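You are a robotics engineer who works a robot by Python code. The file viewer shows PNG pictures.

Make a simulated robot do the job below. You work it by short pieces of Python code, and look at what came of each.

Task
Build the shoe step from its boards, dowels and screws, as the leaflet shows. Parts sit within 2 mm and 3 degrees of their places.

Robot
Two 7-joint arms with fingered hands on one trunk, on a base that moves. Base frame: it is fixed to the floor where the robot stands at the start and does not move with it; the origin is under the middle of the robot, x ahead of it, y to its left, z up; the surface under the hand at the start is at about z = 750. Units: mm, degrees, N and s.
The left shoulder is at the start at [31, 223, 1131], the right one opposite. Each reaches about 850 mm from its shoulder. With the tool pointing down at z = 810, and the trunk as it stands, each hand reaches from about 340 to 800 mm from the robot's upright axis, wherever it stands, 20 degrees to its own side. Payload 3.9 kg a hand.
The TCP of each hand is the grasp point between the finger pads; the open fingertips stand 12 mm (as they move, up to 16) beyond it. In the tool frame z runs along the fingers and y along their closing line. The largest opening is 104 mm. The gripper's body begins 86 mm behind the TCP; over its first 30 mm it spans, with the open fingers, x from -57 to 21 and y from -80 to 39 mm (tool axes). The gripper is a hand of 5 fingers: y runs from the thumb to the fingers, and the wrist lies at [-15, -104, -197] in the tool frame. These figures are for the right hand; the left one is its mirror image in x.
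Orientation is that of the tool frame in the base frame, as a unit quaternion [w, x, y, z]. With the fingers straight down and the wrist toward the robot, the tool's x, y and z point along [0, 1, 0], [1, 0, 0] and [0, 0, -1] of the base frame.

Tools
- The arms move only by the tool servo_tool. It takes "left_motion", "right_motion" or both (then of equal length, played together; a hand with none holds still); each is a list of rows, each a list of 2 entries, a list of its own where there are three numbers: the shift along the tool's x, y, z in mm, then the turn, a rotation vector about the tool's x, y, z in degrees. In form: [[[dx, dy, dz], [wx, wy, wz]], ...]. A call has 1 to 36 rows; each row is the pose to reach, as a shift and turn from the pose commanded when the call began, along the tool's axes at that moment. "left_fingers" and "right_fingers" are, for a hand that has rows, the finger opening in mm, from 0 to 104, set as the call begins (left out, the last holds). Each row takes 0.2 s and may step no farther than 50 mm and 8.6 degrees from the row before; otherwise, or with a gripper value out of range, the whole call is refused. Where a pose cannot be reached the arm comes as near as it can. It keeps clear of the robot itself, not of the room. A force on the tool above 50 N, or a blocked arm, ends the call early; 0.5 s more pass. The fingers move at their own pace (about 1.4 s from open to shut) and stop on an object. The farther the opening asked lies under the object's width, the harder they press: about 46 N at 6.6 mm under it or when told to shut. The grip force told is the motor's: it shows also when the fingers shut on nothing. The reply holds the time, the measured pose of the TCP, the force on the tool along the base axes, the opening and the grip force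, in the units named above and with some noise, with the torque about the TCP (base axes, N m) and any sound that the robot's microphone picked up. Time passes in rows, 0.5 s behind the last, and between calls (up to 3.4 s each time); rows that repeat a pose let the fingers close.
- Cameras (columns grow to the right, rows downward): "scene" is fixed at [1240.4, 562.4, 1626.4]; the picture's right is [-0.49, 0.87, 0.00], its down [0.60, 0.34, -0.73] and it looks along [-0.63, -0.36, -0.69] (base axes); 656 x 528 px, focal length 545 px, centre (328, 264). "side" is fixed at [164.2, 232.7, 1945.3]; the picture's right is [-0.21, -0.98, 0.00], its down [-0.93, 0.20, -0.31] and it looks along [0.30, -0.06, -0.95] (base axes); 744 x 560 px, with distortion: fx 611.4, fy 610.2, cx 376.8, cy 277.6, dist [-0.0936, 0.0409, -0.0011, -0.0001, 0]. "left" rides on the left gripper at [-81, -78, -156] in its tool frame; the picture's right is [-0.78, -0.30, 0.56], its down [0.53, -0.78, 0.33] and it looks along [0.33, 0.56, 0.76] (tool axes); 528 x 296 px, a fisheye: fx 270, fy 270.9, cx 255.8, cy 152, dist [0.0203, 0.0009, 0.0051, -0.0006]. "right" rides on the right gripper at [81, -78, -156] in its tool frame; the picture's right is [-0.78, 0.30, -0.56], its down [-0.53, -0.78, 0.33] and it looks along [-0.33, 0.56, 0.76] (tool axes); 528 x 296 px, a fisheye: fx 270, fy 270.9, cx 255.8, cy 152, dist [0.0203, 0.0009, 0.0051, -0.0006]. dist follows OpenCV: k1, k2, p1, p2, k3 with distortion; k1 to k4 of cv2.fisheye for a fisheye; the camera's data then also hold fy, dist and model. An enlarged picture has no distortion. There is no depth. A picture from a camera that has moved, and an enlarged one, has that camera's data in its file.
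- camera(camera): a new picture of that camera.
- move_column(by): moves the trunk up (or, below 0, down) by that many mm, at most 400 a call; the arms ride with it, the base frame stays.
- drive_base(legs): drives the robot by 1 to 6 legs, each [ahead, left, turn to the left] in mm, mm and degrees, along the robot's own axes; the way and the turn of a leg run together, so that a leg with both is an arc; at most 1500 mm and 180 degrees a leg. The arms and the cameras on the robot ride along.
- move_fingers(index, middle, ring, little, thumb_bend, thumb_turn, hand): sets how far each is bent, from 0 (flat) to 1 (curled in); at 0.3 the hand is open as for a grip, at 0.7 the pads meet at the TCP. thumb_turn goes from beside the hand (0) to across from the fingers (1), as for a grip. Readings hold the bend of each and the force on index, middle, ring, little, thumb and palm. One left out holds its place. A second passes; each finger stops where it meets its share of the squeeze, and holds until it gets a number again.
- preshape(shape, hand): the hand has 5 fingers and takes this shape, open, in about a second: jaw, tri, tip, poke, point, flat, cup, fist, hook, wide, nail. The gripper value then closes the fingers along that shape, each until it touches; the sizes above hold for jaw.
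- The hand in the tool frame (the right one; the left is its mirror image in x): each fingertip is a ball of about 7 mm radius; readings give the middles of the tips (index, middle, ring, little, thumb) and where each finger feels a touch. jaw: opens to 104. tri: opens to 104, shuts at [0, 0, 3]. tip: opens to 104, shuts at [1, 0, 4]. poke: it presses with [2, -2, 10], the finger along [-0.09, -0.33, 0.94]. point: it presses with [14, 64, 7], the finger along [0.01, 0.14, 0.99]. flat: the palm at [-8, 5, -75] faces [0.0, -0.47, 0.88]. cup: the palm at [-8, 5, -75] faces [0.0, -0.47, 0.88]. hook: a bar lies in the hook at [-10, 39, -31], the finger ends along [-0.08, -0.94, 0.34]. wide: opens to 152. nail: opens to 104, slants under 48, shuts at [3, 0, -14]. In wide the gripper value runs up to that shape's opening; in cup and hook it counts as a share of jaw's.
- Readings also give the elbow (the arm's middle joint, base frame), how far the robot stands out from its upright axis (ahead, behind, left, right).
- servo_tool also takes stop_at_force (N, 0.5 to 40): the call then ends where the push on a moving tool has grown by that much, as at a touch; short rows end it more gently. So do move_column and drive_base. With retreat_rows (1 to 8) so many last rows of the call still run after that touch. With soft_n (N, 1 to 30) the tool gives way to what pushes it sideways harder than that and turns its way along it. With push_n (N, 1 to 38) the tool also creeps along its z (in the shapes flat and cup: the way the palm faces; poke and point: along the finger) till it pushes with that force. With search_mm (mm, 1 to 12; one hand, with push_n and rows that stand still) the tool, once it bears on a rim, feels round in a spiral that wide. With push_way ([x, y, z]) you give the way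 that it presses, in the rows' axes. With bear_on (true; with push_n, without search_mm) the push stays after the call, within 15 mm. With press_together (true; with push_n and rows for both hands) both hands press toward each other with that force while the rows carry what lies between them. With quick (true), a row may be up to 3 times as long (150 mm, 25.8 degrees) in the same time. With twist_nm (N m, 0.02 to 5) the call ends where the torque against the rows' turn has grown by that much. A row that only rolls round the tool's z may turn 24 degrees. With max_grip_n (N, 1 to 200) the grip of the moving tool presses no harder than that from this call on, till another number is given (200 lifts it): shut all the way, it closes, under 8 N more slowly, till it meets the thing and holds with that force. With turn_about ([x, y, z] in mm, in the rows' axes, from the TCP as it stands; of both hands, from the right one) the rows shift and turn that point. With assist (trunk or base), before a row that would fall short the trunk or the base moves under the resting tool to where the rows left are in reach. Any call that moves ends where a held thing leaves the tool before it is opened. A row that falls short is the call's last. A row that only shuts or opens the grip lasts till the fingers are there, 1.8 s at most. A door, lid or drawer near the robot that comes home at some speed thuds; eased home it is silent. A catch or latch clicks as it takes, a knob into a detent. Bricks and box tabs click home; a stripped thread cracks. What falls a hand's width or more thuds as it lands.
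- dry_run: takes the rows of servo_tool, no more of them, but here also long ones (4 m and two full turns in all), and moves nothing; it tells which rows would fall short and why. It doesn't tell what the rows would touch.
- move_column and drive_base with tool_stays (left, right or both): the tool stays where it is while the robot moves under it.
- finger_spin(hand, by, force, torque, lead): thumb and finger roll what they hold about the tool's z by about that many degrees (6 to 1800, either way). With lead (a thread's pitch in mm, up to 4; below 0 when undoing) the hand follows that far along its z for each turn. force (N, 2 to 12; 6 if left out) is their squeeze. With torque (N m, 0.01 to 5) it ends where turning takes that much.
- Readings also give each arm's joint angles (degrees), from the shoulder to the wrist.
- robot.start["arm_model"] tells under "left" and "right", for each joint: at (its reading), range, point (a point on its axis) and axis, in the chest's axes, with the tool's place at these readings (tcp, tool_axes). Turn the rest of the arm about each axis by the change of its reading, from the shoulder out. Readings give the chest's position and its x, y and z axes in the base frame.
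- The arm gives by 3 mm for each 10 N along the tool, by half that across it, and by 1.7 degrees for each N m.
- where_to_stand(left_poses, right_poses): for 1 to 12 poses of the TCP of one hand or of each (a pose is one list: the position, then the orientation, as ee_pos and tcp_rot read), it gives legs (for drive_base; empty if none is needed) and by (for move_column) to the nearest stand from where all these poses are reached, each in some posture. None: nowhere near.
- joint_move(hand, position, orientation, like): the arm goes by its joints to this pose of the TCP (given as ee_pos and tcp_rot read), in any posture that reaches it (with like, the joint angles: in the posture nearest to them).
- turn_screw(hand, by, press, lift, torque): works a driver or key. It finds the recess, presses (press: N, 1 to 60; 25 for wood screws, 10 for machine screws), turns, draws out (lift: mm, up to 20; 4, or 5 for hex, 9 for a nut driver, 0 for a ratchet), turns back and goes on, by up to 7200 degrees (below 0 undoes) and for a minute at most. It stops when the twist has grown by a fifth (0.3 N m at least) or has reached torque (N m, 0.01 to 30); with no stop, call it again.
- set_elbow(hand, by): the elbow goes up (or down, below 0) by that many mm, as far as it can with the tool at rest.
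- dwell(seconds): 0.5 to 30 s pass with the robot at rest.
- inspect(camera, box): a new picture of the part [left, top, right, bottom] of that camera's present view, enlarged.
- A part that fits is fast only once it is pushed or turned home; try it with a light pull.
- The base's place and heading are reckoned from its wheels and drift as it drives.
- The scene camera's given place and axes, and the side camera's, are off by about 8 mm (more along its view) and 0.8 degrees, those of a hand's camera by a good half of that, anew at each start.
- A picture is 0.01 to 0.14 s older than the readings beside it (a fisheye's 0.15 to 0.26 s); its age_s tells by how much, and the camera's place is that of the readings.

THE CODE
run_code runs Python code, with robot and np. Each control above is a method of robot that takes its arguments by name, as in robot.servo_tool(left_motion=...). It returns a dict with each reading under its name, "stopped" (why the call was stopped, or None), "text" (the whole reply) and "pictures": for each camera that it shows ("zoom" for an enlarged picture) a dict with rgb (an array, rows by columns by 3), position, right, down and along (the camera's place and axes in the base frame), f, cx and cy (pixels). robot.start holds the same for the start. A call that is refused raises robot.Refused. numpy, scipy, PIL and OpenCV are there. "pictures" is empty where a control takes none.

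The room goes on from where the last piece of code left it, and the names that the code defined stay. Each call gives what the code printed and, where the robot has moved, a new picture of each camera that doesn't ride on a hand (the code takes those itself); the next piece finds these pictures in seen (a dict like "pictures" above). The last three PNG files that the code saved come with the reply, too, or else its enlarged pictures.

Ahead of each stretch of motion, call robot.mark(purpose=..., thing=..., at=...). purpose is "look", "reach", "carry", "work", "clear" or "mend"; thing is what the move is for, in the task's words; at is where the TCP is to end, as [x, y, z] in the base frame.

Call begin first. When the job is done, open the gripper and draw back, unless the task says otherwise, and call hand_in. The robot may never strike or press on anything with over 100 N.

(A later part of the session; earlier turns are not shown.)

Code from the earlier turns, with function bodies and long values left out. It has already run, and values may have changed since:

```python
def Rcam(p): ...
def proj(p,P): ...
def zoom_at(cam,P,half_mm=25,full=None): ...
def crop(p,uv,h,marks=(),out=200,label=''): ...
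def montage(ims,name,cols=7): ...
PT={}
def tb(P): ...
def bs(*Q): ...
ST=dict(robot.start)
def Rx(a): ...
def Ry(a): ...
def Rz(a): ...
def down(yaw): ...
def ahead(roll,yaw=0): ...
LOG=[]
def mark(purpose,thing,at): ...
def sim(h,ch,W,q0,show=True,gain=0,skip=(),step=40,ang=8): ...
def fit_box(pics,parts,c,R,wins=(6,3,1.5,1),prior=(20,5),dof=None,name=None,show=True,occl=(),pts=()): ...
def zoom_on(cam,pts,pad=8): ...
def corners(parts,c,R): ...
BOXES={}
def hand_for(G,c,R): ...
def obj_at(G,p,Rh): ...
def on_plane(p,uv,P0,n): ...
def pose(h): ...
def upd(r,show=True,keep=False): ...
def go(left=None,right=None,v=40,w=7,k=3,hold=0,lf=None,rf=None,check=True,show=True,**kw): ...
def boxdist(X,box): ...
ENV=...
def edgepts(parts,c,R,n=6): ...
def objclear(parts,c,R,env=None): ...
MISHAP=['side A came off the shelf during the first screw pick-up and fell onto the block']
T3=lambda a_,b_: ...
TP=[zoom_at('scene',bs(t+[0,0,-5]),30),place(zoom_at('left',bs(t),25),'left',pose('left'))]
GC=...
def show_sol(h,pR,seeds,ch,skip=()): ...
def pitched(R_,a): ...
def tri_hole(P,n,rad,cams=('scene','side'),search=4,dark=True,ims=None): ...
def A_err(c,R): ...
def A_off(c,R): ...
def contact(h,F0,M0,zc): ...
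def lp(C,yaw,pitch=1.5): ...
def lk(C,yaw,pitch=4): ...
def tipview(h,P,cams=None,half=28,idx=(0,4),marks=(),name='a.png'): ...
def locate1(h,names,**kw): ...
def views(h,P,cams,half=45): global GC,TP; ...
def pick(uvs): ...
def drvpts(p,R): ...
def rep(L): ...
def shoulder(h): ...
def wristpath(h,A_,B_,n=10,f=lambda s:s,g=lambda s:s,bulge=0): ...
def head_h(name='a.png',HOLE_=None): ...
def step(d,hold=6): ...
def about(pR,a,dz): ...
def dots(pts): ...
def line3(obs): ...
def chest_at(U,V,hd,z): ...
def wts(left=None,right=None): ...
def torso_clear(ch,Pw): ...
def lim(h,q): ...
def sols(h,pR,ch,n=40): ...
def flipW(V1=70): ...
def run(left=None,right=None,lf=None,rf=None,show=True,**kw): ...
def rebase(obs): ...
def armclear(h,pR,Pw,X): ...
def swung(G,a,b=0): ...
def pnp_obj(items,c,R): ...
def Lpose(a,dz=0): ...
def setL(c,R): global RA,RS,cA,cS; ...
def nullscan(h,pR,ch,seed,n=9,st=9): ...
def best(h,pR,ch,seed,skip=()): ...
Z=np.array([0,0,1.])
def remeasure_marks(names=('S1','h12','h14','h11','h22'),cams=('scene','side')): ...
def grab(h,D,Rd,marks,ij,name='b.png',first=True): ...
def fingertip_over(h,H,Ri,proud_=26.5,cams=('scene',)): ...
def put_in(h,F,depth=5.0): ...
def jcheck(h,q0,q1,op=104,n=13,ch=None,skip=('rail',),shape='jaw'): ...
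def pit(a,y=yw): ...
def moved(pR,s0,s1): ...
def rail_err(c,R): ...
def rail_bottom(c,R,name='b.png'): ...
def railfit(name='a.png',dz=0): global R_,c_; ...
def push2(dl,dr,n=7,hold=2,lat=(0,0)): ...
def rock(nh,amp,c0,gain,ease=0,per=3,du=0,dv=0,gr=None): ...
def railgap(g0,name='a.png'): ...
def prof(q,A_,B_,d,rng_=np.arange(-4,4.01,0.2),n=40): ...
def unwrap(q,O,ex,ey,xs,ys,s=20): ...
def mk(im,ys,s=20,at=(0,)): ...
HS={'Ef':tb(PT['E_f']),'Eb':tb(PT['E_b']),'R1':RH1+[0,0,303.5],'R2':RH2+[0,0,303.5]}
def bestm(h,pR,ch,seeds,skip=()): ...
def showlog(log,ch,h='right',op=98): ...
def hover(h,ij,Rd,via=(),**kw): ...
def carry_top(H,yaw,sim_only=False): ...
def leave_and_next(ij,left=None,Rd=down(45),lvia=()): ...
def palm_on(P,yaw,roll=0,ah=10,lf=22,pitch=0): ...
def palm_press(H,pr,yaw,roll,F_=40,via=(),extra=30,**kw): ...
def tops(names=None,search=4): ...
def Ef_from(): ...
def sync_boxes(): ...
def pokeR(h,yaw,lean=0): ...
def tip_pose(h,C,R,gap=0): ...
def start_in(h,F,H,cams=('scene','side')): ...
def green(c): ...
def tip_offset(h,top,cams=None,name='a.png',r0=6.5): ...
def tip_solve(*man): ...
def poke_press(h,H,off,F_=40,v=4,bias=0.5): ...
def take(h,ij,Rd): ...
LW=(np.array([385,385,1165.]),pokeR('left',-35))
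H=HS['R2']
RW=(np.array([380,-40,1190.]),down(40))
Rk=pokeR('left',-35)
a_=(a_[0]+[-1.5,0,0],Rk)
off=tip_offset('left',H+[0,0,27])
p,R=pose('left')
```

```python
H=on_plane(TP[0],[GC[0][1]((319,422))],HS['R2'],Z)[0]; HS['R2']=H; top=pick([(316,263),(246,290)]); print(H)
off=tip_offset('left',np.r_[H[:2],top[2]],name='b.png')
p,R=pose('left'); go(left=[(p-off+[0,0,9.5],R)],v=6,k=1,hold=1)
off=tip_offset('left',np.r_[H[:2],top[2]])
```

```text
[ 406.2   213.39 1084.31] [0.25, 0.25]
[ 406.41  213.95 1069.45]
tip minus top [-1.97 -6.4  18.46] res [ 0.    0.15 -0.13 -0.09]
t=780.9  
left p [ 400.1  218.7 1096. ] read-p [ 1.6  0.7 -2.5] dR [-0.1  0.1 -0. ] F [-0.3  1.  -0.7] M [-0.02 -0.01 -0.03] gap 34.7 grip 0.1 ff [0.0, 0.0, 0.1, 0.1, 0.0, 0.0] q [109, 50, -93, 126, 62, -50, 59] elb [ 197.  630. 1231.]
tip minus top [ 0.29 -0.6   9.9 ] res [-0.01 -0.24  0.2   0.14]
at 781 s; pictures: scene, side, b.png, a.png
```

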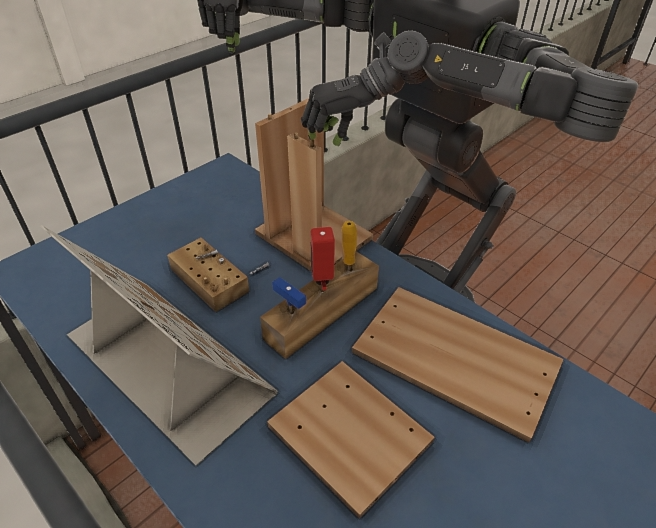

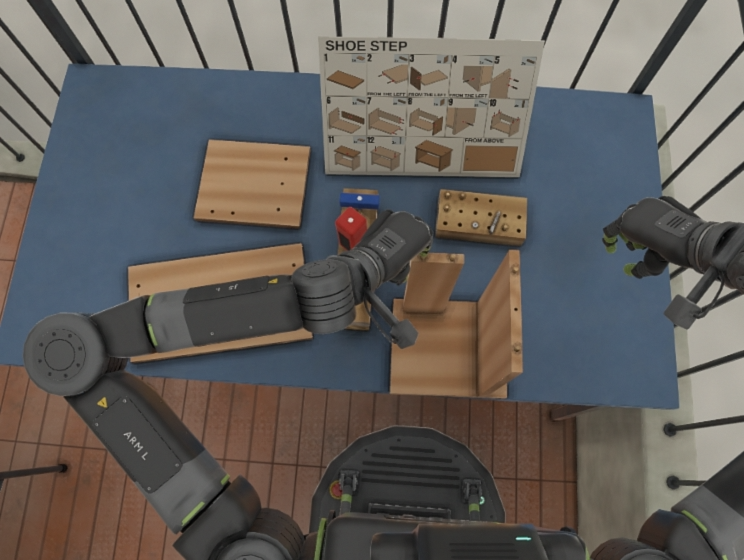

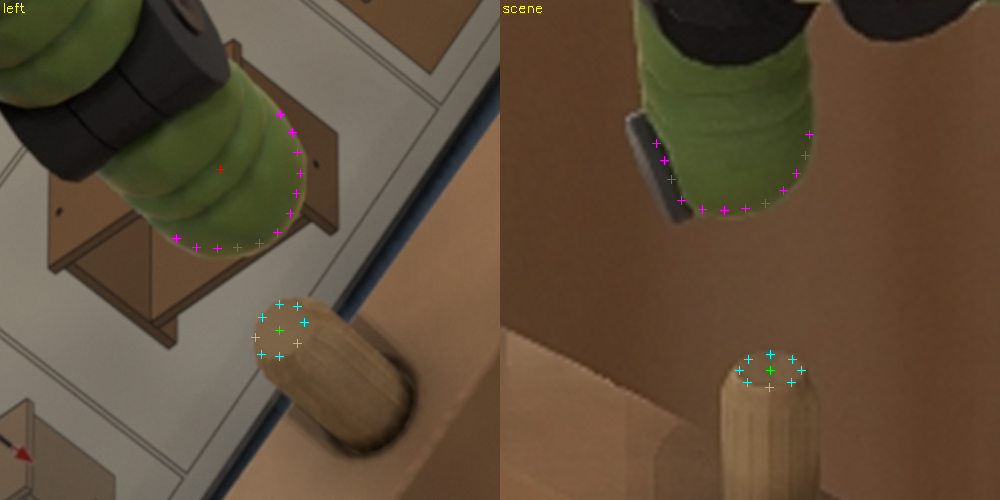

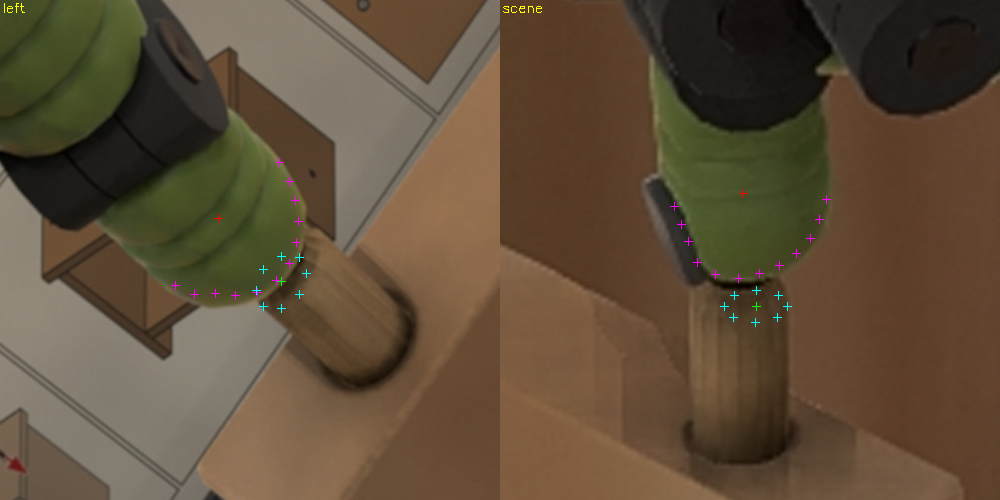

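```python
off=tip_solve((280,265),(739,272))
```

```text
tip minus top [0.58 0.76 7.93] res [ 0.01  0.42 -0.37 -0.24]
at 781 s; pictures: none, as the robot has not moved
```

```python
poke_press('left',H,off*np.array([0.3,0.7,1]),bias=0,v=3)
```

```text
t=784.4 STOPPED: stopped in row 15 (left hand): the force on the tool changed by as much as was asked; the commanded pose now lies on the row's line, as far along as the tool got {'stopped in row 15 (left hand)': "the force on the tool changed by as much as was asked; the commanded pose now lies on the row's line, as far along as the tool got"}
left p [ 400.8  218.8 1086.7] read-p [0. 0. 0.] dR [0. 0. 0.] F [ 0.7 -0.2  3.7] M [-0.   -0.02 -0.01] gap 39.2 grip 2.0 ff [3.9, 0.1, 0.0, 0.0, 0.0, 0.1] q [105, 51, -92, 128, 56, -49, 62] elb [ 194.  638. 1219.]
above seated -1.7 [-0.8, 6.6, 4.9] [[-0.8, 4.2, 10.0], None, None, None, None]
at 784 s; pictures: scene, side, a.png
```

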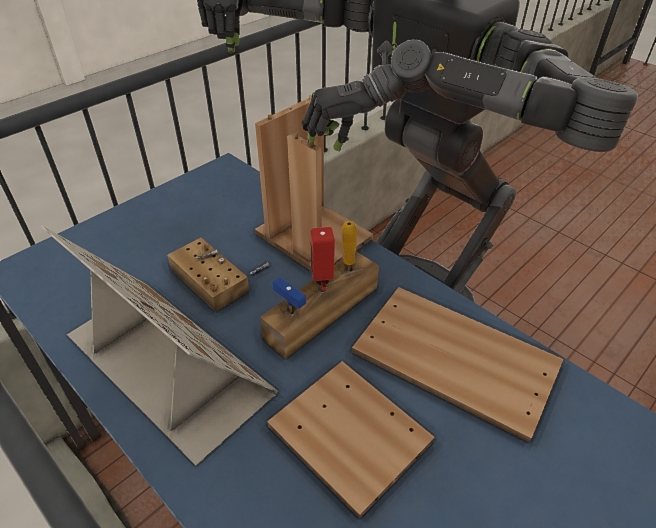

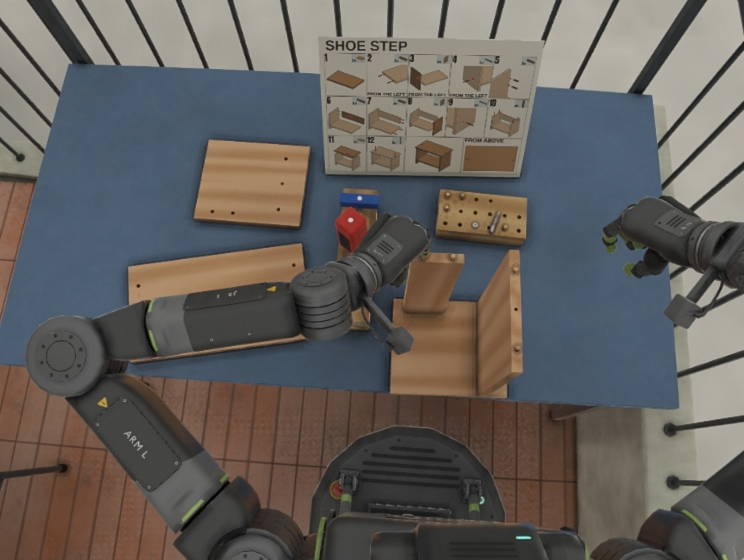

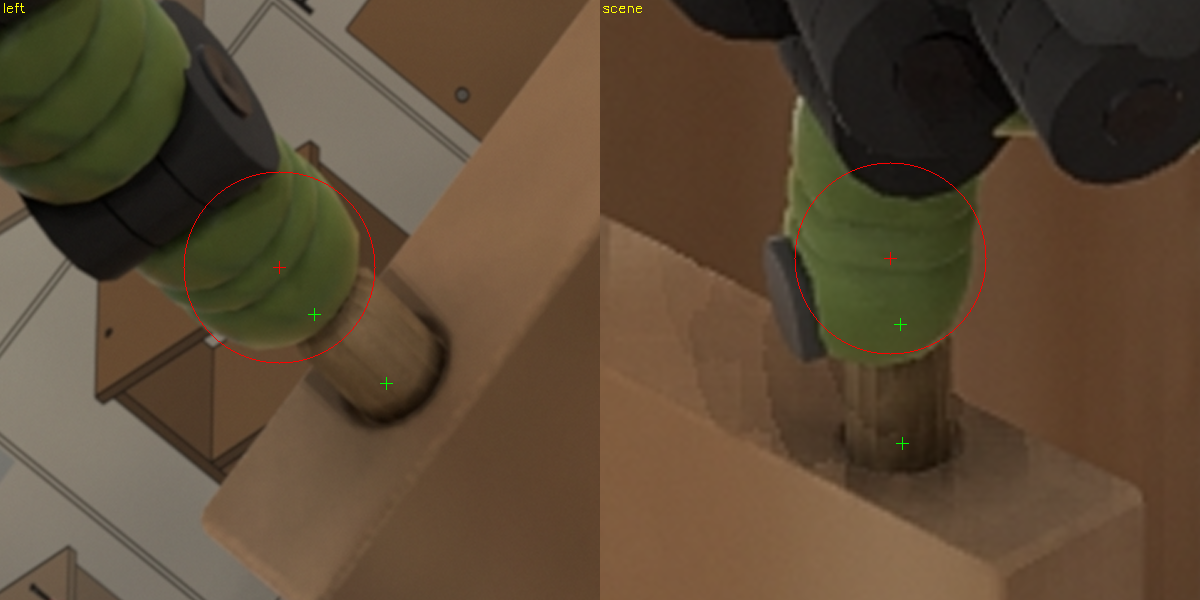

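```python
BH={'f':(-60,-64.08),'s':(0,-64.08),'b':(60,-64.08),'r1':(75.9,30.9),'r2':(75.9,74.9)}
P_=np.array([tb(PT['B_'+k]) for k in BH]); print(P_.round(1))
def rigid2(A,B):
    a_=A-A.mean(0); b_=B-B.mean(0); th=np.degrees(np.arctan2((a_[:,0]*b_[:,1]-a_[:,1]*b_[:,0]).sum(),(a_*b_).sum())); t=B.mean(0)-Rz(th)[:2,:2]@A.mean(0); return th,t,(B-A@Rz(th)[:2,:2].T-t)
th,t,res=rigid2(np.array(list(BH.values()))*[-1,1],P_[:,:2]); print(th,t,res.round(2).tolist())
BP=[((187.6,224,16),np.zeros(3),np.eye(3))]; FL=np.diag([-1.,1,-1])
cB,RB=np.r_[t,758],Rz(th)@FL
cB,RB=fit_box([zoom_on(k,corners(BP,cB,RB)) for k in('side','scene')],BP,cB,RB,wins=(3,1.5,1),dof=[1,1,0,0,0,1],name='a.png')
print({k:((tb(PT['B_'+k])-cB)@RB)[:2].round(2).tolist() for k in BH})
print({k:tb(PT[k]).round(1).tolist() for k in PT if k.startswith('T_')})
TPP=[((200,358,16),np.zeros(3),np.eye(3))]
cT=np.array([395.8,600.8,758]); RTp=Rz(12)@FL
cT,RTp=fit_box([zoom_on(k,corners(TPP,cT,RTp)) for k in('side','scene')],TPP,cT,RTp,wins=(5,3,1.5,1),dof=[1,1,0,0,0,1],name='b.png')
print({k:((tb(PT[k])-cT)@RTp)[:2].round(2).tolist() for k in PT if k.startswith('T_')})
```

```text
[[722.2 500.4 766. ]
 [662.3 501.7 766.1]
 [602.3 503.  766. ]
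 [589.2 642.3 766. ]
 [588.3 598.3 766. ]]
-1.1813276608605576 [663.57 565.79] [[0.0, -0.1], [0.09, -0.01], [0.04, 0.01], [0.84, 44.06], [-0.96, -43.96]]
fit c [663.64 565.66 758.  ] axes [[-0.9998, 0.0209, 0.0], [0.0209, 0.9998, 0.0], [0.0, 0.0, -1.0]] n/med [(264, 0.16), (264, 0.2)]
{'f': [-59.95, -64.04], 's': [-0.04, -63.96], 'b': [60.01, -63.95], 'r1': [76.06, 75.08], 'r2': [76.04, 31.03]}
{'T_l1': [416.3, 770.7, 766.0], 'T_ls': [370.3, 761.1, 766.0], 'T_l2': [318.4, 750.3, 766.0], 'T_r1': [481.4, 457.5, 766.0], 'T_rs': [435.5, 447.8, 766.1], 'T_r2': [383.6, 437.1, 766.0]}
fit c [395.4  601.47 758.  ] axes [[-0.979, -0.204, 0.0], [-0.204, 0.979, 0.0], [0.0, 0.0, -1.0]] n/med [(232, 0.17), (265, 0.26)]
{'T_l1': [-54.98, 161.38], 'T_ls': [-7.96, 161.41], 'T_l2': [45.01, 161.4], 'T_r1': [-54.85, -158.54], 'T_rs': [-7.93, -158.58], 'T_r2': [45.1, -158.54]}
at 784 s; pictures: a.png, b.png
```

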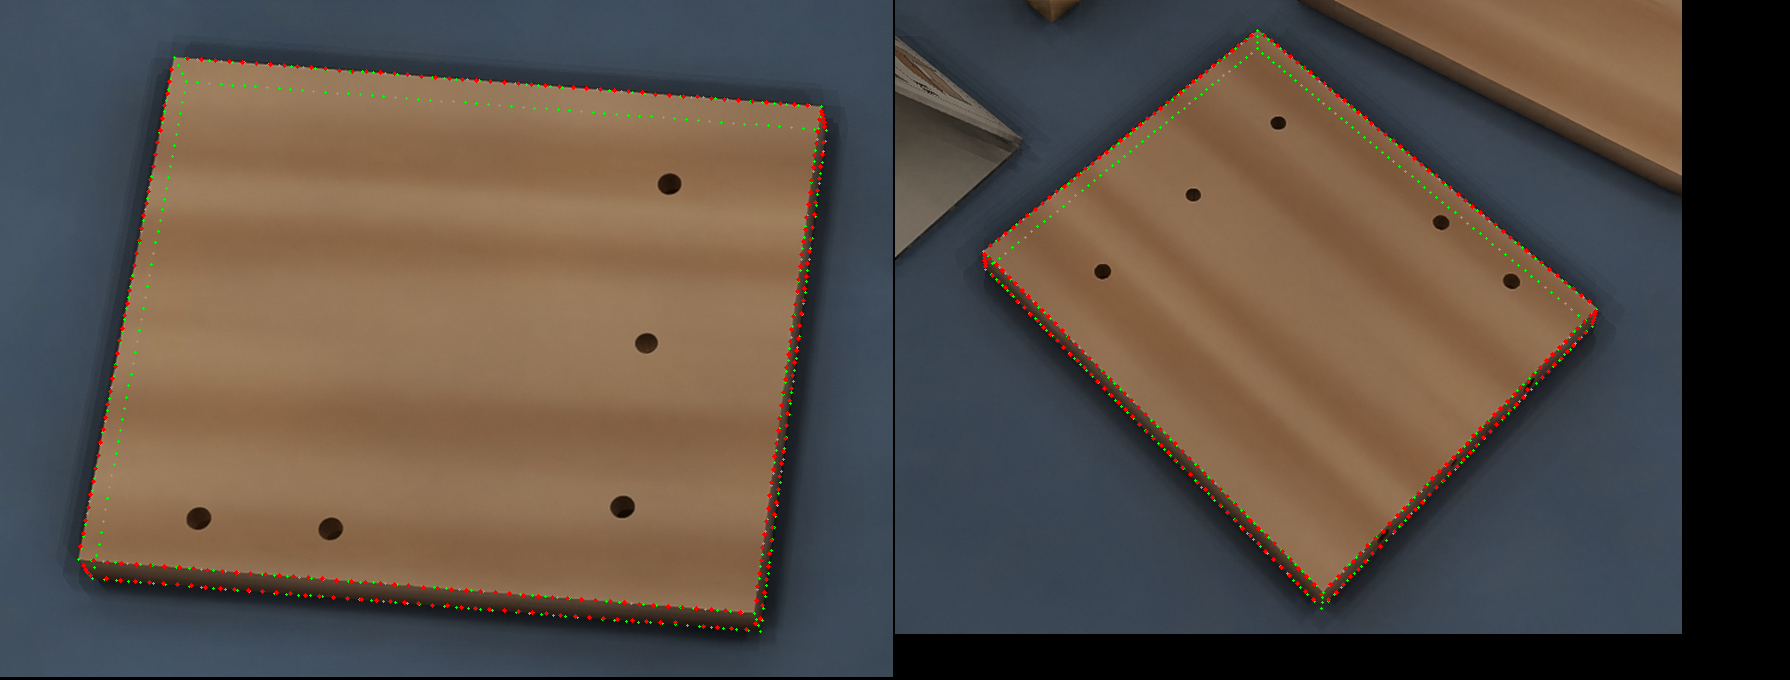

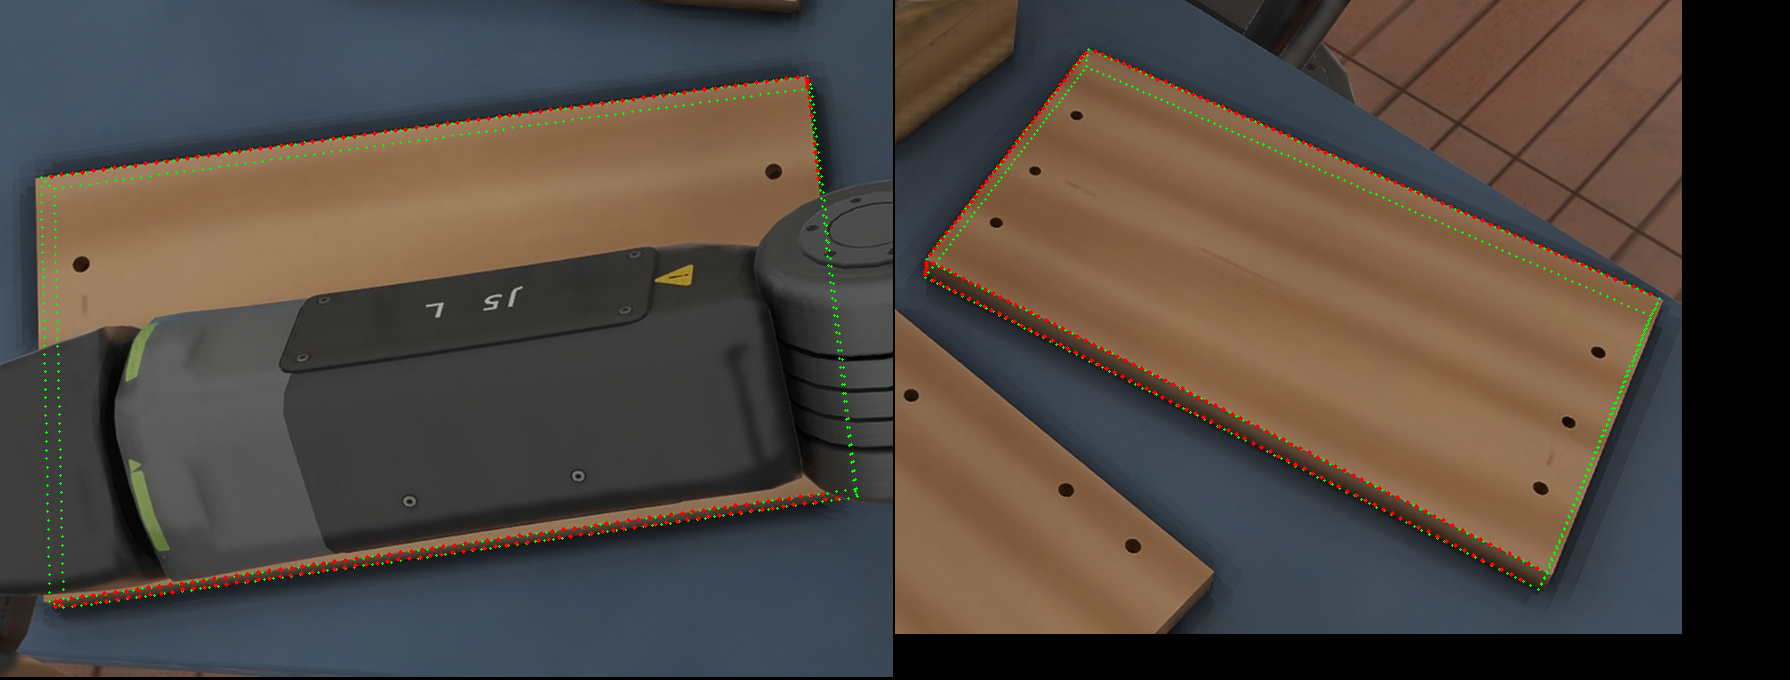

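```python
for n,v in list(globals().items()):
    if isinstance(v,tuple) and len(v)==2 and isinstance(v[0],np.ndarray) and v[0].shape==(3,) and isinstance(v[1],np.ndarray) and v[1].shape==(3,3) and np.abs(v[0]).max()<200:
        print(n,v[0].round(1),v[1].round(2).tolist())
print(len(LOG)); print(LOG[20][:2500])
```

```text
GS [61.  18.6 11.3] [[0.12, 0.94, -0.33], [0.02, 0.33, 0.94], [0.99, -0.12, 0.01]]
G1 [29.6 -0.9 22.2] [[0.25, 0.97, 0.01], [0.05, -0.03, 1.0], [0.97, -0.25, -0.06]]
G2 [51.8  2.9 17.9] [[-0.05, 0.99, -0.15], [-0.0, 0.15, 0.99], [1.0, 0.05, -0.0]]
GL [55.   5.9 16.5] [[0.0, 0.99, -0.15], [0.0, 0.15, 0.99], [1.0, 0.0, 0.0]]
GLm [54.4  3.6 13.3] [[0.0, 0.99, -0.15], [-0.0, 0.15, 0.99], [1.0, -0.0, 0.0]]
GL2 [53.8 -1.9 17.4] [[-0.05, 1.0, -0.08], [0.02, 0.08, 1.0], [1.0, 0.05, -0.02]]
GL3 [54.7 10.3 12.8] [[0.01, 0.98, -0.21], [0.02, 0.21, 0.98], [1.0, -0.01, -0.01]]
GA [-58.  -3.  50.] [[1.0, 0.0, 0.0], [0.0, 1.0, 0.0], [0.0, 0.0, 1.0]]
GA2 [-58.7  -7.6  49.6] [[1.0, -0.04, -0.0], [0.04, 1.0, -0.04], [0.0, 0.04, 1.0]]
GA3 [-58.9  -4.   51.6] [[1.0, -0.03, 0.01], [0.03, 1.0, 0.09], [-0.01, -0.09, 1.0]]
GA4 [-58.3 -11.7  51.3] [[1.0, -0.04, 0.01], [0.04, 1.0, -0.03], [-0.0, 0.03, 1.0]]
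G [14.  -8.6 27.8] [[-0.18, 0.92, 0.35], [-0.06, -0.37, 0.93], [0.98, 0.15, 0.12]]
Gs [34.9  0.6 17.8] [[0.23, 0.96, -0.14], [0.08, 0.13, 0.99], [0.97, -0.24, -0.05]]
GR [-9.2  1.3  5.8] [[1.0, 0.03, -0.04], [0.03, -1.0, -0.01], [-0.05, 0.01, -1.0]]
289
time_s: 49.1
left_ee_pos: [575.7, -75.6, 1003.9]
left_tcp_rot: [-0.001, 0.968, 0.253, -0.002]
left_wrist_force: [-0.8, 0.3, 0.2]
left_moment: [0.05, 0.01, 0.0]
left_finger_gap: 93.2
left_grasp_force: 0.1
left_shape: tip
left_bend: [0.31, 0.92, 0.92, 0.93, 0.33, 0.98]
left_finger forces: [0.0, 0.0, 0.1, 0.1, 0.1, 0.0]
left_fingertips: [[-0.1, 58.8, 2.0], [8.9, -3.9, -44.9], [24.3, -8.0, -50.4], [36.1, -7.6, -58.2], [1.3, -58.5, 2.2]]
left_joint angles: [75.3, 20.4, -67.4, 84.5, 59.5, -70.4, 22.5]
left_elbow: [482.3, 311.3, 1131.5]
right_ee_pos: [390.5, -117.2, 955.7]
right_tcp_rot: [0.698, 0.103, 0.678, -0.205]
right_wrist_force: [1.6, -1.5, 2.3]
right_moment: [0.09, 0.02, 0.03]
right_finger_gap: 4.3
right_grasp_force: 45.4
right_shape: jaw
right_bend: [0.67, 0.69, 0.7, 0.71, 0.65, 1.0]
right_finger forces: [29.8, 9.0, 3.7, 1.6, 44.1, 0.0]
right_fingertips: [[4.6, 9.5, 3.7], [-11.0, 9.0, 4.4], [-27.0, 8.3, -0.1], [-41.6, 5.5, -13.6], [1.1, -14.0, 3.4]]
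right_touch: [[6.3, 6.6, 3.7], [-9.6, 4.6, 3.8], [-25.9, 3.4, 0.6], [-40.9, 1.2, -12.4], [1.0, -10.3, 3.5]]
right_joint angles: [-10.7, 34.0, -27.1, 129.9, -1.5, -14.2, -73.5]
right_elbow: [-121.5, -203.8, 933.8]
trunk travel left (down, up): [-323.0, 68.0]
robot x, y, heading: [62.7, 146.7, -24.1]
stands out: [619.0, 354.0, 395.0, 474.0]
chest position: [37.7, 157.5, 1208.4]
chest axes: [[0.9158, -0.4011, -0.0192], [0.4012, 0.916, 0.0002], [0.0175, -0.0079, 0.9998]]
at 784 s; pictures: none, as the robot has not moved
```

```python
HS['Ef']=None
def dowel_tops(guess,cams=('scene','side'),name='a.png',z=1079.6):
    out={};ims=[]
    th=np.linspace(0,2*np.pi,40,endpoint=False); ring=np.c_[np.cos(th),np.sin(th),0*th]
    for n,P in guess.items():
        for cam in cams:
            q=zoom_at(cam,bs(np.r_[P[:2],z]),20); k=q['f']/((bs(P)-q['position'])@Rcam(q))[2]
            ims.append(crop(q,proj(q,bs(np.r_[P[:2],z-3]))[0],16*k,[(u,(255,0,0)) for u in proj(q,bs(np.r_[P[:2],z]+2.8*ring[::5]))]+[(u,(0,255,0)) for u in proj(q,bs(np.r_[P[:2],1069.45]+4*ring[::5]))],400,n+' '+cam))
    montage(ims,name,4)
# the pusher
def pusher(c,th):
    R=Rx(-7)@Ry(-1.5)@down(0); a=R@np.array([28,59,0.]); b=R@np.array([0,-59.5,2.]); d=np.degrees(np.arctan2((a-b)[1],(a-b)[0])); R=Rz(th-d)@R
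    m=R@np.array([14,0,1.]); n=Rz(th)@np.array([0,1,0.]); return np.r_[(np.array(c)[:2]-119*n[:2]-m[:2]),763.5],R
def Bpath(c0,th0,Vend=912,Rr=190,Uend=139+112,step=30):
    out=[]; n=lambda t:np.array([-np.sin(np.radians(t)),np.cos(np.radians(t))]); e=lambda t:np.array([np.cos(np.radians(t)),np.sin(np.radians(t))])
    L=(Vend-c0[1]-Rr*(1-e(th0)[1]))/n(th0)[1]; c1=c0[:2]+L*n(th0); O=c1-Rr*e(th0)
    out+=[(c0[:2]+s*n(th0),th0) for s in np.linspace(0,L,int(L/step)+2)]
    out+=[(O+Rr*e(t),t) for t in np.linspace(th0,90,17)[1:]]; c2=out[-1][0]
    out+=[(np.array([u,c2[1]]),90) for u in np.linspace(c2[0],Uend,int((c2[0]-Uend)/step)+2)[1:]]; return out
th0=np.degrees(np.arctan2(-RB[0,1],RB[1,1])); PB=Bpath(cB,th0)
TOPB=((200,361,16),cT+1.4*RTp[:,1],RTp)
print([ (int(boxdist(edgepts(BP,np.r_[c,758],Rz(t)@FL,25),TOPB).min()),int(corners(BP,np.r_[c,758],Rz(t)@FL)[:,1].max())) for c,t in PB[::2]])
for st in[(30,480,0,1130),(30,520,0,1130),(30,520,0,1165)]:
    c2=chest_at(*st); W=[pusher(c,t) for c,t in PB[::4]+[PB[-1]]]; b=best('left',W[0],c2,np.array([80,25,-85,55,60,-50,30.])); print(st,b)
    if b[0]>-99: q_,log=sim('left',c2,W,np.array(b[4],float)); print(min(torso_clear(c2,l[3]) for l in log))
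```

```text
[(38, 679), (50, 730), (61, 781), (72, 831), (97, 882), (86, 930), (71, 970), (56, 1000), (43, 1019), (32, 1027), (23, 1022), (18, 1005), (18, 1005), (18, 1005), (25, 1005), (36, 1005)]
(30, 480, 0, 1130) (37, 30, 243, (27, 'cam', 'key'), [76, 7, -91, 60, 49, -46, 54], [372.0, 725.0, 1021.0])
  [660. 535. 764.] [ 76  22 -91  70  53 -43  49] err 0.0 elbow [ 356.  809. 1027.] clear (49, 'hand', 'table')
  [684. 625. 764.] [ 76  29 -89  68  52 -44  53] err 0.0 elbow [ 342.  845. 1031.] clear (49, 'hand', 'table')
  [706. 713. 764.] [ 75  32 -87  64  44 -51  71] err 0.0 elbow [ 335.  858. 1031.] clear (49, 'hand', 'table')
  [691. 802. 764.] [ 74  37 -86  65  39 -62  89] err 0.0 elbow [ 320.  883. 1032.] clear (49, 'hand', 'table')
  [644. 879. 764.] [ 72  44 -84  71  38 -75 106] err 0.0 elbow [ 295.  914. 1034.] clear (49, 'hand', 'table')
  [553. 909. 764.] [ 68  56 -84  90  37 -86 121] err 0.0 elbow [ 242.  963. 1040.] clear (49, 'hand', 'table')
  [440. 909. 764.] [ 63  71 -86 115  34 -90 132] err 0.0 elbow [ 170. 1006. 1060.] clear (49, 'hand', 'table')
  [383. 909. 764.] [ 59  78 -88 125  31 -90 137] err 0.0 elbow [ 135. 1019. 1075.] clear (49, 'hand', 'table')
209
(30, 520, 0, 1130) (37, 23, 229, (27, 'cam', 'key'), [76, 0, -91, 53, 49, -46, 55], [372.0, 725.0, 1022.0])
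  [660. 535. 764.] [ 76  17 -91  66  51 -45  52] err 0.0 elbow [ 365.  818. 1025.] clear (49, 'hand', 'table')
  [684. 625. 764.] [ 76  24 -90  67  49 -46  57] err 0.0 elbow [ 352.  859. 1029.] clear (49, 'hand', 'table')
  [706. 713. 764.] [ 75  27 -88  64  42 -54  75] err 0.0 elbow [ 345.  876. 1029.] clear (49, 'hand', 'table')
  [691. 802. 764.] [ 74  33 -86  66  38 -66  92] err 0.0 elbow [ 330.  904. 1029.] clear (49, 'hand', 'table')
  [644. 879. 764.] [ 72  40 -85  72  37 -79 109] err 0.0 elbow [ 306.  939. 1029.] clear (49, 'hand', 'table')
  [553. 909. 764.] [ 68  52 -84  92  37 -91 125] err 0.0 elbow [ 257.  989. 1033.] clear (49, 'hand', 'table')
  [440. 909. 764.] [ 63  66 -86 117  34 -96 136] err 0.0 elbow [ 192. 1033. 1047.] clear (49, 'hand', 'table')
  [383. 909. 764.] [ 59  72 -88 127  31 -97 142] err 0.0 elbow [ 161. 1048. 1057.] clear (49, 'hand', 'table')
183
(30, 520, 0, 1165) (37, 19, 213, (27, 'cam', 'key'), [71, -4, -91, 42, 51, -41, 50], [354.0, 702.0, 1041.0])
  [660. 535. 764.] [ 71  13 -91  58  52 -40  49] err 0.0 elbow [ 353.  799. 1044.] clear (49, 'hand', 'table')
  [684. 625. 764.] [ 71  21 -90  59  49 -41  55] err 0.0 elbow [ 344.  840. 1047.] clear (49, 'hand', 'table')
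  [706. 713. 764.] [ 70  23 -88  55  41 -49  73] err 0.0 elbow [ 338.  855. 1047.] clear (49, 'hand', 'table')
  [691. 802. 764.] [ 69  29 -86  58  36 -60  91] err 0.0 elbow [ 325.  884. 1047.] clear (49, 'hand', 'table')
  [644. 879. 764.] [ 67  36 -84  65  35 -75 109] err 0.0 elbow [ 303.  921. 1047.] clear (49, 'hand', 'table')
  [553. 909. 764.] [ 63  49 -84  86  34 -87 125] err 0.0 elbow [ 254.  976. 1050.] clear (49, 'hand', 'table')
  [440. 909. 764.] [ 56  62 -86 111  31 -92 137] err 0.0 elbow [ 190. 1024. 1064.] clear (49, 'hand', 'table')
  [383. 909. 764.] [ 53  68 -88 121  28 -94 142] err 0.0 elbow [ 161. 1040. 1073.] clear (49, 'hand', 'table')
180
at 784 s; pictures: none, as the robot has not moved
```

```python
cE=np.array([251,912,758.]); RE=Rz(90)@FL
Rg=ahead(180,-12); pg=np.array([209.,912+9,758-3.])
print(Rg.round(2))
GB=(Rg.T@(cE-pg),Rg.T@RE); print(GB[0].round(1))
cF=np.array([333.,137.,1077.45]); RF=Rz(-0.5)
hF=hand_for(GB,cF+[0,0,14],RF); print(hF[0].round(0),hF[1].round(2))
def flipB(pg,hF):
    return [(pg+[0,0,25],Rg),(pg+[15,-15,90],ahead(205,-14)),(pg+[40,-60,180],ahead(250,-22)),(np.array([290,760,1020.]),ahead(295,-35)),(np.array([320,620,1090.]),ahead(335,-52)),(np.array([330,450,1125.]),ahead(360,-70)),(hF[0]+[0,60,30],hF[1]),hF]
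for st in[(-130,520,0,1165),(-130,480,-10,1165),(-170,560,-10,1165),(-150,450,0,1165)]:
    c2=chest_at(*st); print(st)
    for seed in([10,30,20,110,120,40,0],[10,30,20,110,-60,-40,170],[10,30,20,110,-120,40,-100],[10,30,20,110,60,-40,60],[10,30,20,110,-60,-40,-170]):
        b=best('left',(pg,Rg),c2,np.array(seed,float)); print('   ',b)
```

```text
[[-0.21 -0.    0.98]
 [-0.98 -0.   -0.21]
 [ 0.   -1.    0.  ]]
[ 0.1 -3.  43. ]
[ 324.  179. 1094.] [[ 0.98  0.    0.2 ]
 [ 0.2   0.   -0.98]
 [-0.    1.    0.  ]]
(-130, 520, 0, 1165)
    (62, 31, 283, (67, 'hand', 'table'), [7, 85, -72, 112, 116, 32, 136], [-98.0, 1068.0, 1115.0])
    (62, 31, 177, (67, 'hand', 'table'), [-32, 16, 28, 112, 64, -43, 133], [-270.0, 845.0, 896.0])
    (62, 31, 180, (67, 'hand', 'table'), [-32, 17, 28, 112, -116, 43, -46], [-271.0, 847.0, 898.0])
    (62, 31, 176, (67, 'hand', 'table'), [-32, 16, 28, 112, 64, -44, 133], [-270.0, 844.0, 895.0])
    (62, 31, 283, (67, 'hand', 'table'), [-33, 80, -27, 112, -63, -26, -51], [-132.0, 1064.0, 1099.0])
(-130, 480, -10, 1165)
    (58, 29, 149, (67, 'hand', 'table'), [-37, 10, 45, 108, 77, -48, 121], [-247.0, 799.0, 907.0])
    (56, 28, 150, (67, 'hand', 'table'), [-37, 10, 45, 108, 77, -48, 121], [-247.0, 800.0, 907.0])
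    (58, 29, 127, (67, 'hand', 'table'), [-33, 6, 49, 108, -106, 54, -61], [-235.0, 776.0, 891.0])
    (58, 29, 129, (67, 'hand', 'table'), [-33, 7, 48, 108, 74, -53, 119], [-237.0, 779.0, 893.0])
    (6, 3, 320, (67, 'hand', 'table'), [-63, 46, 21, 108, -23, 3, -108], [-218.0, 968.0, 1054.0])
(-170, 560, -10, 1165)
    (56, 28, 266, (67, 'hand', 'table'), [-3, 85, -67, 116, 123, 43, 134], [-49.0, 1095.0, 1116.0])
    (56, 28, 163, (67, 'hand', 'table'), [-37, 13, 29, 116, 56, -36, 143], [-281.0, 892.0, 908.0])
    (56, 28, 147, (67, 'hand', 'table'), [-36, 11, 31, 116, -123, 39, -40], [-279.0, 877.0, 900.0])
    (56, 28, 148, (67, 'hand', 'table'), [-36, 11, 31, 116, 57, -39, 141], [-279.0, 878.0, 901.0])
    (52, 26, 266, (67, 'hand', 'table'), [-40, 81, -25, 116, -57, -38, -52], [-81.0, 1098.0, 1105.0])
(-150, 450, 0, 1165)
    (77, 40, 186, (67, 'hand', 'table'), [-22, 18, 38, 101, 70, -55, 123], [-242.0, 783.0, 875.0])
    (77, 41, 193, (67, 'hand', 'table'), [-23, 19, 37, 101, 71, -53, 124], [-245.0, 790.0, 880.0])
    (77, 40, 186, (67, 'hand', 'table'), [-22, 17, 38, 101, -110, 55, -57], [-241.0, 783.0, 875.0])
    (77, 39, 213, (67, 'hand', 'table'), [-26, 23, 33, 101, 74, -48, 126], [-255.0, 811.0, 894.0])
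    (44, 22, 351, (67, 'hand', 'table'), [-43, 58, 10, 101, -77, 8, -51], [-239.0, 951.0, 1028.0])
at 784 s; pictures: none, as the robot has not moved
```

```python
TOOLS={'sdrv':((34,34,130),np.array([416,325,881.]),np.eye(3)),'drv':((64,64,160),np.array([496,330,897.]),np.eye(3))}
envB={**TOOLS,'top':TOPB,'shelf':BOXES['shelf'],'rail':BOXES['rail'],'rack':ENV['rack']}
for st in[(-130,480,-10,1165),(-150,450,0,1165),(-110,520,-15,1165)]:
    c2=chest_at(*st)
    for seed in([-30,15,38,105,72,-50,122],[-30,15,38,105,-108,52,-58]):
        print(st,seed); q_,log=sim('left',c2,[(pg,Rg)]+flipB(pg,hF),np.array(seed,float),show=True)
        print('   lim',min(lim('left',l[2]) for l in log),'dq',int(max(l[4] for l in log)),'torso',min(torso_clear(c2,l[3]) for l in log),'obj',min(objclear(BP,*obj_at(GB,l[0],l[1]),envB) for l in log[1:-2]))
```

```text
(-130, 480, -10, 1165) [-30, 15, 38, 105, 72, -50, 122]
  [209. 921. 780.] [-39  11  47 112  76 -49 126] err 0.0 elbow [-253.  805.  914.] clear (69, 'hand', 'table')
  [224. 906. 845.] [-39   7  46 127  53 -43 126] err 0.0 elbow [-261.  784.  911.] clear (69, 'hand', 'table')
  [249. 861. 935.] [-37   3  39 137  28 -26 105] err 0.0 elbow [-260.  759.  903.] clear (86, 'hand', 'table')
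  [ 290.  760. 1020.] [-31  12  26 137  10  -3  84] err 0.0 elbow [-216.  800.  888.] clear (146, 'hand', 'table')
  [ 320.  620. 1090.] [-11  30   7 130  -4  12  72] err 0.0 elbow [-87. 868. 884.] clear (186, 'wrist', 'table')
  [ 330.  450. 1125.] [ 23  31 -25 114 -14  23  67] err 0.0 elbow [ 75. 834. 903.] clear (150, 'elbow', 'table')
  [ 324.  239. 1124.] [ 40   4 -42  90 -21  22  61] err 0.0 elbow [139. 668. 911.] clear (90, 'hand', 'rail')
  [ 324.  179. 1094.] [ 39  -6 -42  77 -23  28  55] err 0.0 elbow [125. 611. 913.] clear (41, 'hand', 'rail')
   lim 6 dq 7 torso 64 obj (28, 'table')
(-130, 480, -10, 1165) [-30, 15, 38, 105, -108, 52, -58]
  [209. 921. 780.] [ -38   10   47  112 -105   50  -55] err 0.0 elbow [-252.  802.  911.] clear (69, 'hand', 'table')
  [224. 906. 845.] [ -39    6   46  127 -127   44  -55] err 0.0 elbow [-260.  781.  909.] clear (69, 'hand', 'table')
  [249. 861. 935.] [ -37    2   39  137 -151   26  -76] err 0.0 elbow [-259.  757.  902.] clear (86, 'hand', 'table')
  [ 290.  760. 1020.] [ -31   12   26  137 -161    3 -105] err 0.0 elbow [-216.  798.  887.] clear (146, 'hand', 'table')
  [ 320.  620. 1090.] [ -12   35    4  130 -161  -13 -129] err 0.0 elbow [-83. 888. 897.] clear (186, 'wrist', 'table')
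  [ 330.  450. 1125.] [  30   40  -36  114 -161  -23 -142] err 0.0 elbow [ 97. 871. 941.] clear (165, 'elbow', 'table')
  [ 324.  239. 1124.] [  48   11  -55   90 -161  -22 -150] err 0.0 elbow [174. 700. 943.] clear (90, 'hand', 'rail')
  [ 324.  179. 1094.] [  49    2  -58   77 -161  -27 -155] err 0.0 elbow [170. 646. 944.] clear (41, 'hand', 'rail')
   lim 3 dq 9 torso 63 obj (28, 'table')
(-150, 450, 0, 1165) [-30, 15, 38, 105, 72, -50, 122]
  [209. 921. 780.] [-25  21  37 105  70 -54 129] err 0.0 elbow [-252.  800.  887.] clear (69, 'hand', 'table')
  [224. 906. 845.] [-26  19  36 119  49 -48 129] err 0.0 elbow [-260.  789.  885.] clear (69, 'hand', 'table')
  [249. 861. 935.] [-25  16  29 129  23 -30 110] err 0.0 elbow [-258.  774.  879.] clear (86, 'hand', 'table')
  [ 290.  760. 1020.] [-18  23  15 128   6  -6  91] err 0.0 elbow [-212.  806.  875.] clear (146, 'hand', 'table')
  [ 320.  620. 1090.] [  5  33  -6 118  -7  15  80] err 0.0 elbow [-96. 851. 889.] clear (186, 'wrist', 'table')
  [ 330.  450. 1125.] [ 34  25 -32 102 -18  31  74] err 0.0 elbow [ 43. 800. 913.] clear (180, 'fore', 'table')
  [ 324.  239. 1124.] [ 44  -3 -44  80 -24  31  67] err 0.0 elbow [100. 644. 928.] clear (90, 'hand', 'rail')
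  [ 324.  179. 1094.] [ 44 -13 -44  67 -25  36  60] err 0.0 elbow [ 91. 588. 934.] clear (41, 'hand', 'rail')
   lim 10 dq 7 torso 86 obj (28, 'table')
(-150, 450, 0, 1165) [-30, 15, 38, 105, -108, 52, -58]
  [209. 921. 780.] [ -24   20   38  105 -110   54  -52] err 0.0 elbow [-251.  798.  885.] clear (69, 'hand', 'table')
  [224. 906. 845.] [ -26   18   36  119 -131   48  -52] err 0.0 elbow [-259.  786.  884.] clear (69, 'hand', 'table')
  [249. 861. 935.] [ -25   16   29  129 -156   30  -71] err 0.0 elbow [-257.  772.  878.] clear (86, 'hand', 'table')
  [ 290.  760. 1020.] [ -17   22   16  128 -161    6 -102] err 0.0 elbow [-211.  800.  872.] clear (146, 'hand', 'table')
  [ 320.  620. 1090.] [   6   39  -11  118 -161  -16 -124] err 0.0 elbow [-92. 877. 908.] clear (186, 'wrist', 'table')
  [ 330.  450. 1125.] [  44   36  -50  102 -161  -31 -136] err 0.0 elbow [ 66. 851. 966.] clear (190, 'wrist', 'table')
  [ 324.  239. 1124.] [  55    6  -63   80 -161  -30 -143] err 0.0 elbow [139. 688. 972.] clear (90, 'hand', 'rail')
  [ 324.  179. 1094.] [  55   -4  -65   67 -161  -35 -147] err 0.0 elbow [136. 630. 973.] clear (41, 'hand', 'rail')
   lim 3 dq 8 torso 127 obj (28, 'table')
(-110, 520, -15, 1165) [-30, 15, 38, 105, 72, -50, 122]
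  [209. 921. 780.] [-46   1  47 119  77 -45 123] err 0.0 elbow [-254.  813.  937.] clear (69, 'hand', 'table')
  [224. 906. 845.] [-46  -4  47 133  53 -39 122] err 0.0 elbow [-261.  781.  935.] clear (69, 'hand', 'table')
  [249. 861. 935.] [-45  -8  39 141  30 -18  99] err 7.9 elbow [-262.  757.  932.] clear (86, 'hand', 'table')
  [ 290.  760. 1020.] [-38   2  25 141   9   3  79] err 9.6 elbow [-217.  802.  902.] clear (146, 'hand', 'table')
  [ 320.  620. 1090.] [-18  24   8 137  -6   9  67] err 5.1 elbow [-77. 881. 875.] clear (186, 'wrist', 'table')
  [ 330.  450. 1125.] [ 19  30 -24 120 -15  16  63] err 0.0 elbow [105. 854. 891.] clear (121, 'elbow', 'table')
  [ 324.  239. 1124.] [ 37   2 -41  92 -21  17  57] err 0.0 elbow [162. 678. 902.] clear (90, 'hand', 'rail')
  [ 324.  179. 1094.] [ 37  -8 -40  78 -23  25  50] err 0.0 elbow [144. 622. 907.] clear (41, 'hand', 'rail')
   lim 3 dq 8 torso 28 obj (28, 'table')
(-110, 520, -15, 1165) [-30, 15, 38, 105, -108, 52, -58]
  [209. 921. 780.] [ -46    1   48  119 -103   46  -57] err 0.0 elbow [-253.  810.  935.] clear (69, 'hand', 'table')
  [224. 906. 845.] [ -45   -5   47  133 -126   40  -58] err 0.0 elbow [-260.  779.  933.] clear (69, 'hand', 'table')
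  [249. 861. 935.] [ -45   -8   39  141 -148   18  -83] err 7.9 elbow [-261.  755.  931.] clear (86, 'hand', 'table')
  [ 290.  760. 1020.] [ -38    3   25  141 -161   -3 -111] err 9.6 elbow [-217.  804.  903.] clear (146, 'hand', 'table')
  [ 320.  620. 1090.] [ -18   27    6  137 -161  -10 -137] err 5.1 elbow [-72. 899. 884.] clear (186, 'wrist', 'table')
  [ 330.  450. 1125.] [  23   37  -32  120 -161  -16 -149] err 0.0 elbow [125. 882. 917.] clear (129, 'elbow', 'table')
  [ 324.  239. 1124.] [  44    9  -51   92 -161  -17 -157] err 0.0 elbow [195. 704. 926.] clear (90, 'hand', 'rail')
  [ 324.  179. 1094.] [  46    0  -55   78 -161  -24 -160] err 0.0 elbow [189. 652. 932.] clear (41, 'hand', 'rail')
   lim 3 dq 9 torso 27 obj (28, 'table')
at 784 s; pictures: none, as the robot has not moved
```

```python
p,R=pose('left'); LW=(np.array([450,330,1160.]),Rz(-25)@Ry(-8)@down(0)); mark('clear','dowel',LW[0])
go(left=[(p+[0,0,35],R),LW],v=40,max_grip_n=200)
upd(robot.preshape(shape='jaw',hand='left'))
X,res,o=tri_hole(np.array([336,73,1069.45]),Z,2.5,search=9); print('screw hole',X,res)
yw_=np.degrees(np.arctan2(*(HS['R2']-X)[:2][::-1]))-np.degrees(np.arctan2(139,76)); print(yw_)
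def setA(Es,yaw):
    global AYAW
    AYAW=yaw
    for n,v in dict(Ef=(-60,0),Eb=(60,0),R1=(76,95),R2=(76,139)).items(): HS[n]=np.r_[Es[:2],1069.45]+Rz(yaw)@[*v,0]
    sync_boxes()
setA(X,yw_); dowel_tops(HS)
```

```text
t=786.2  
left p [ 450.  330. 1160.] read-p [ 1.8  1.7 -0.2] dR [0.3 0.8 0. ] F [-0.3 -0.2 -0.3] M [ 0.   -0.01 -0.01] gap 39.3 grip 0.2 ff [0.1, 0.0, 0.1, 0.0, 0.0, 0.0] q [119, 52, -91, 108, 87, -67, 36] elb [ 175.  642. 1264.]
t=787.1  
screw hole [ 333.03   72.99 1069.51] [0.1, 0.1]
1.1696797370671064
at 790 s; pictures: scene, side, a.png
```

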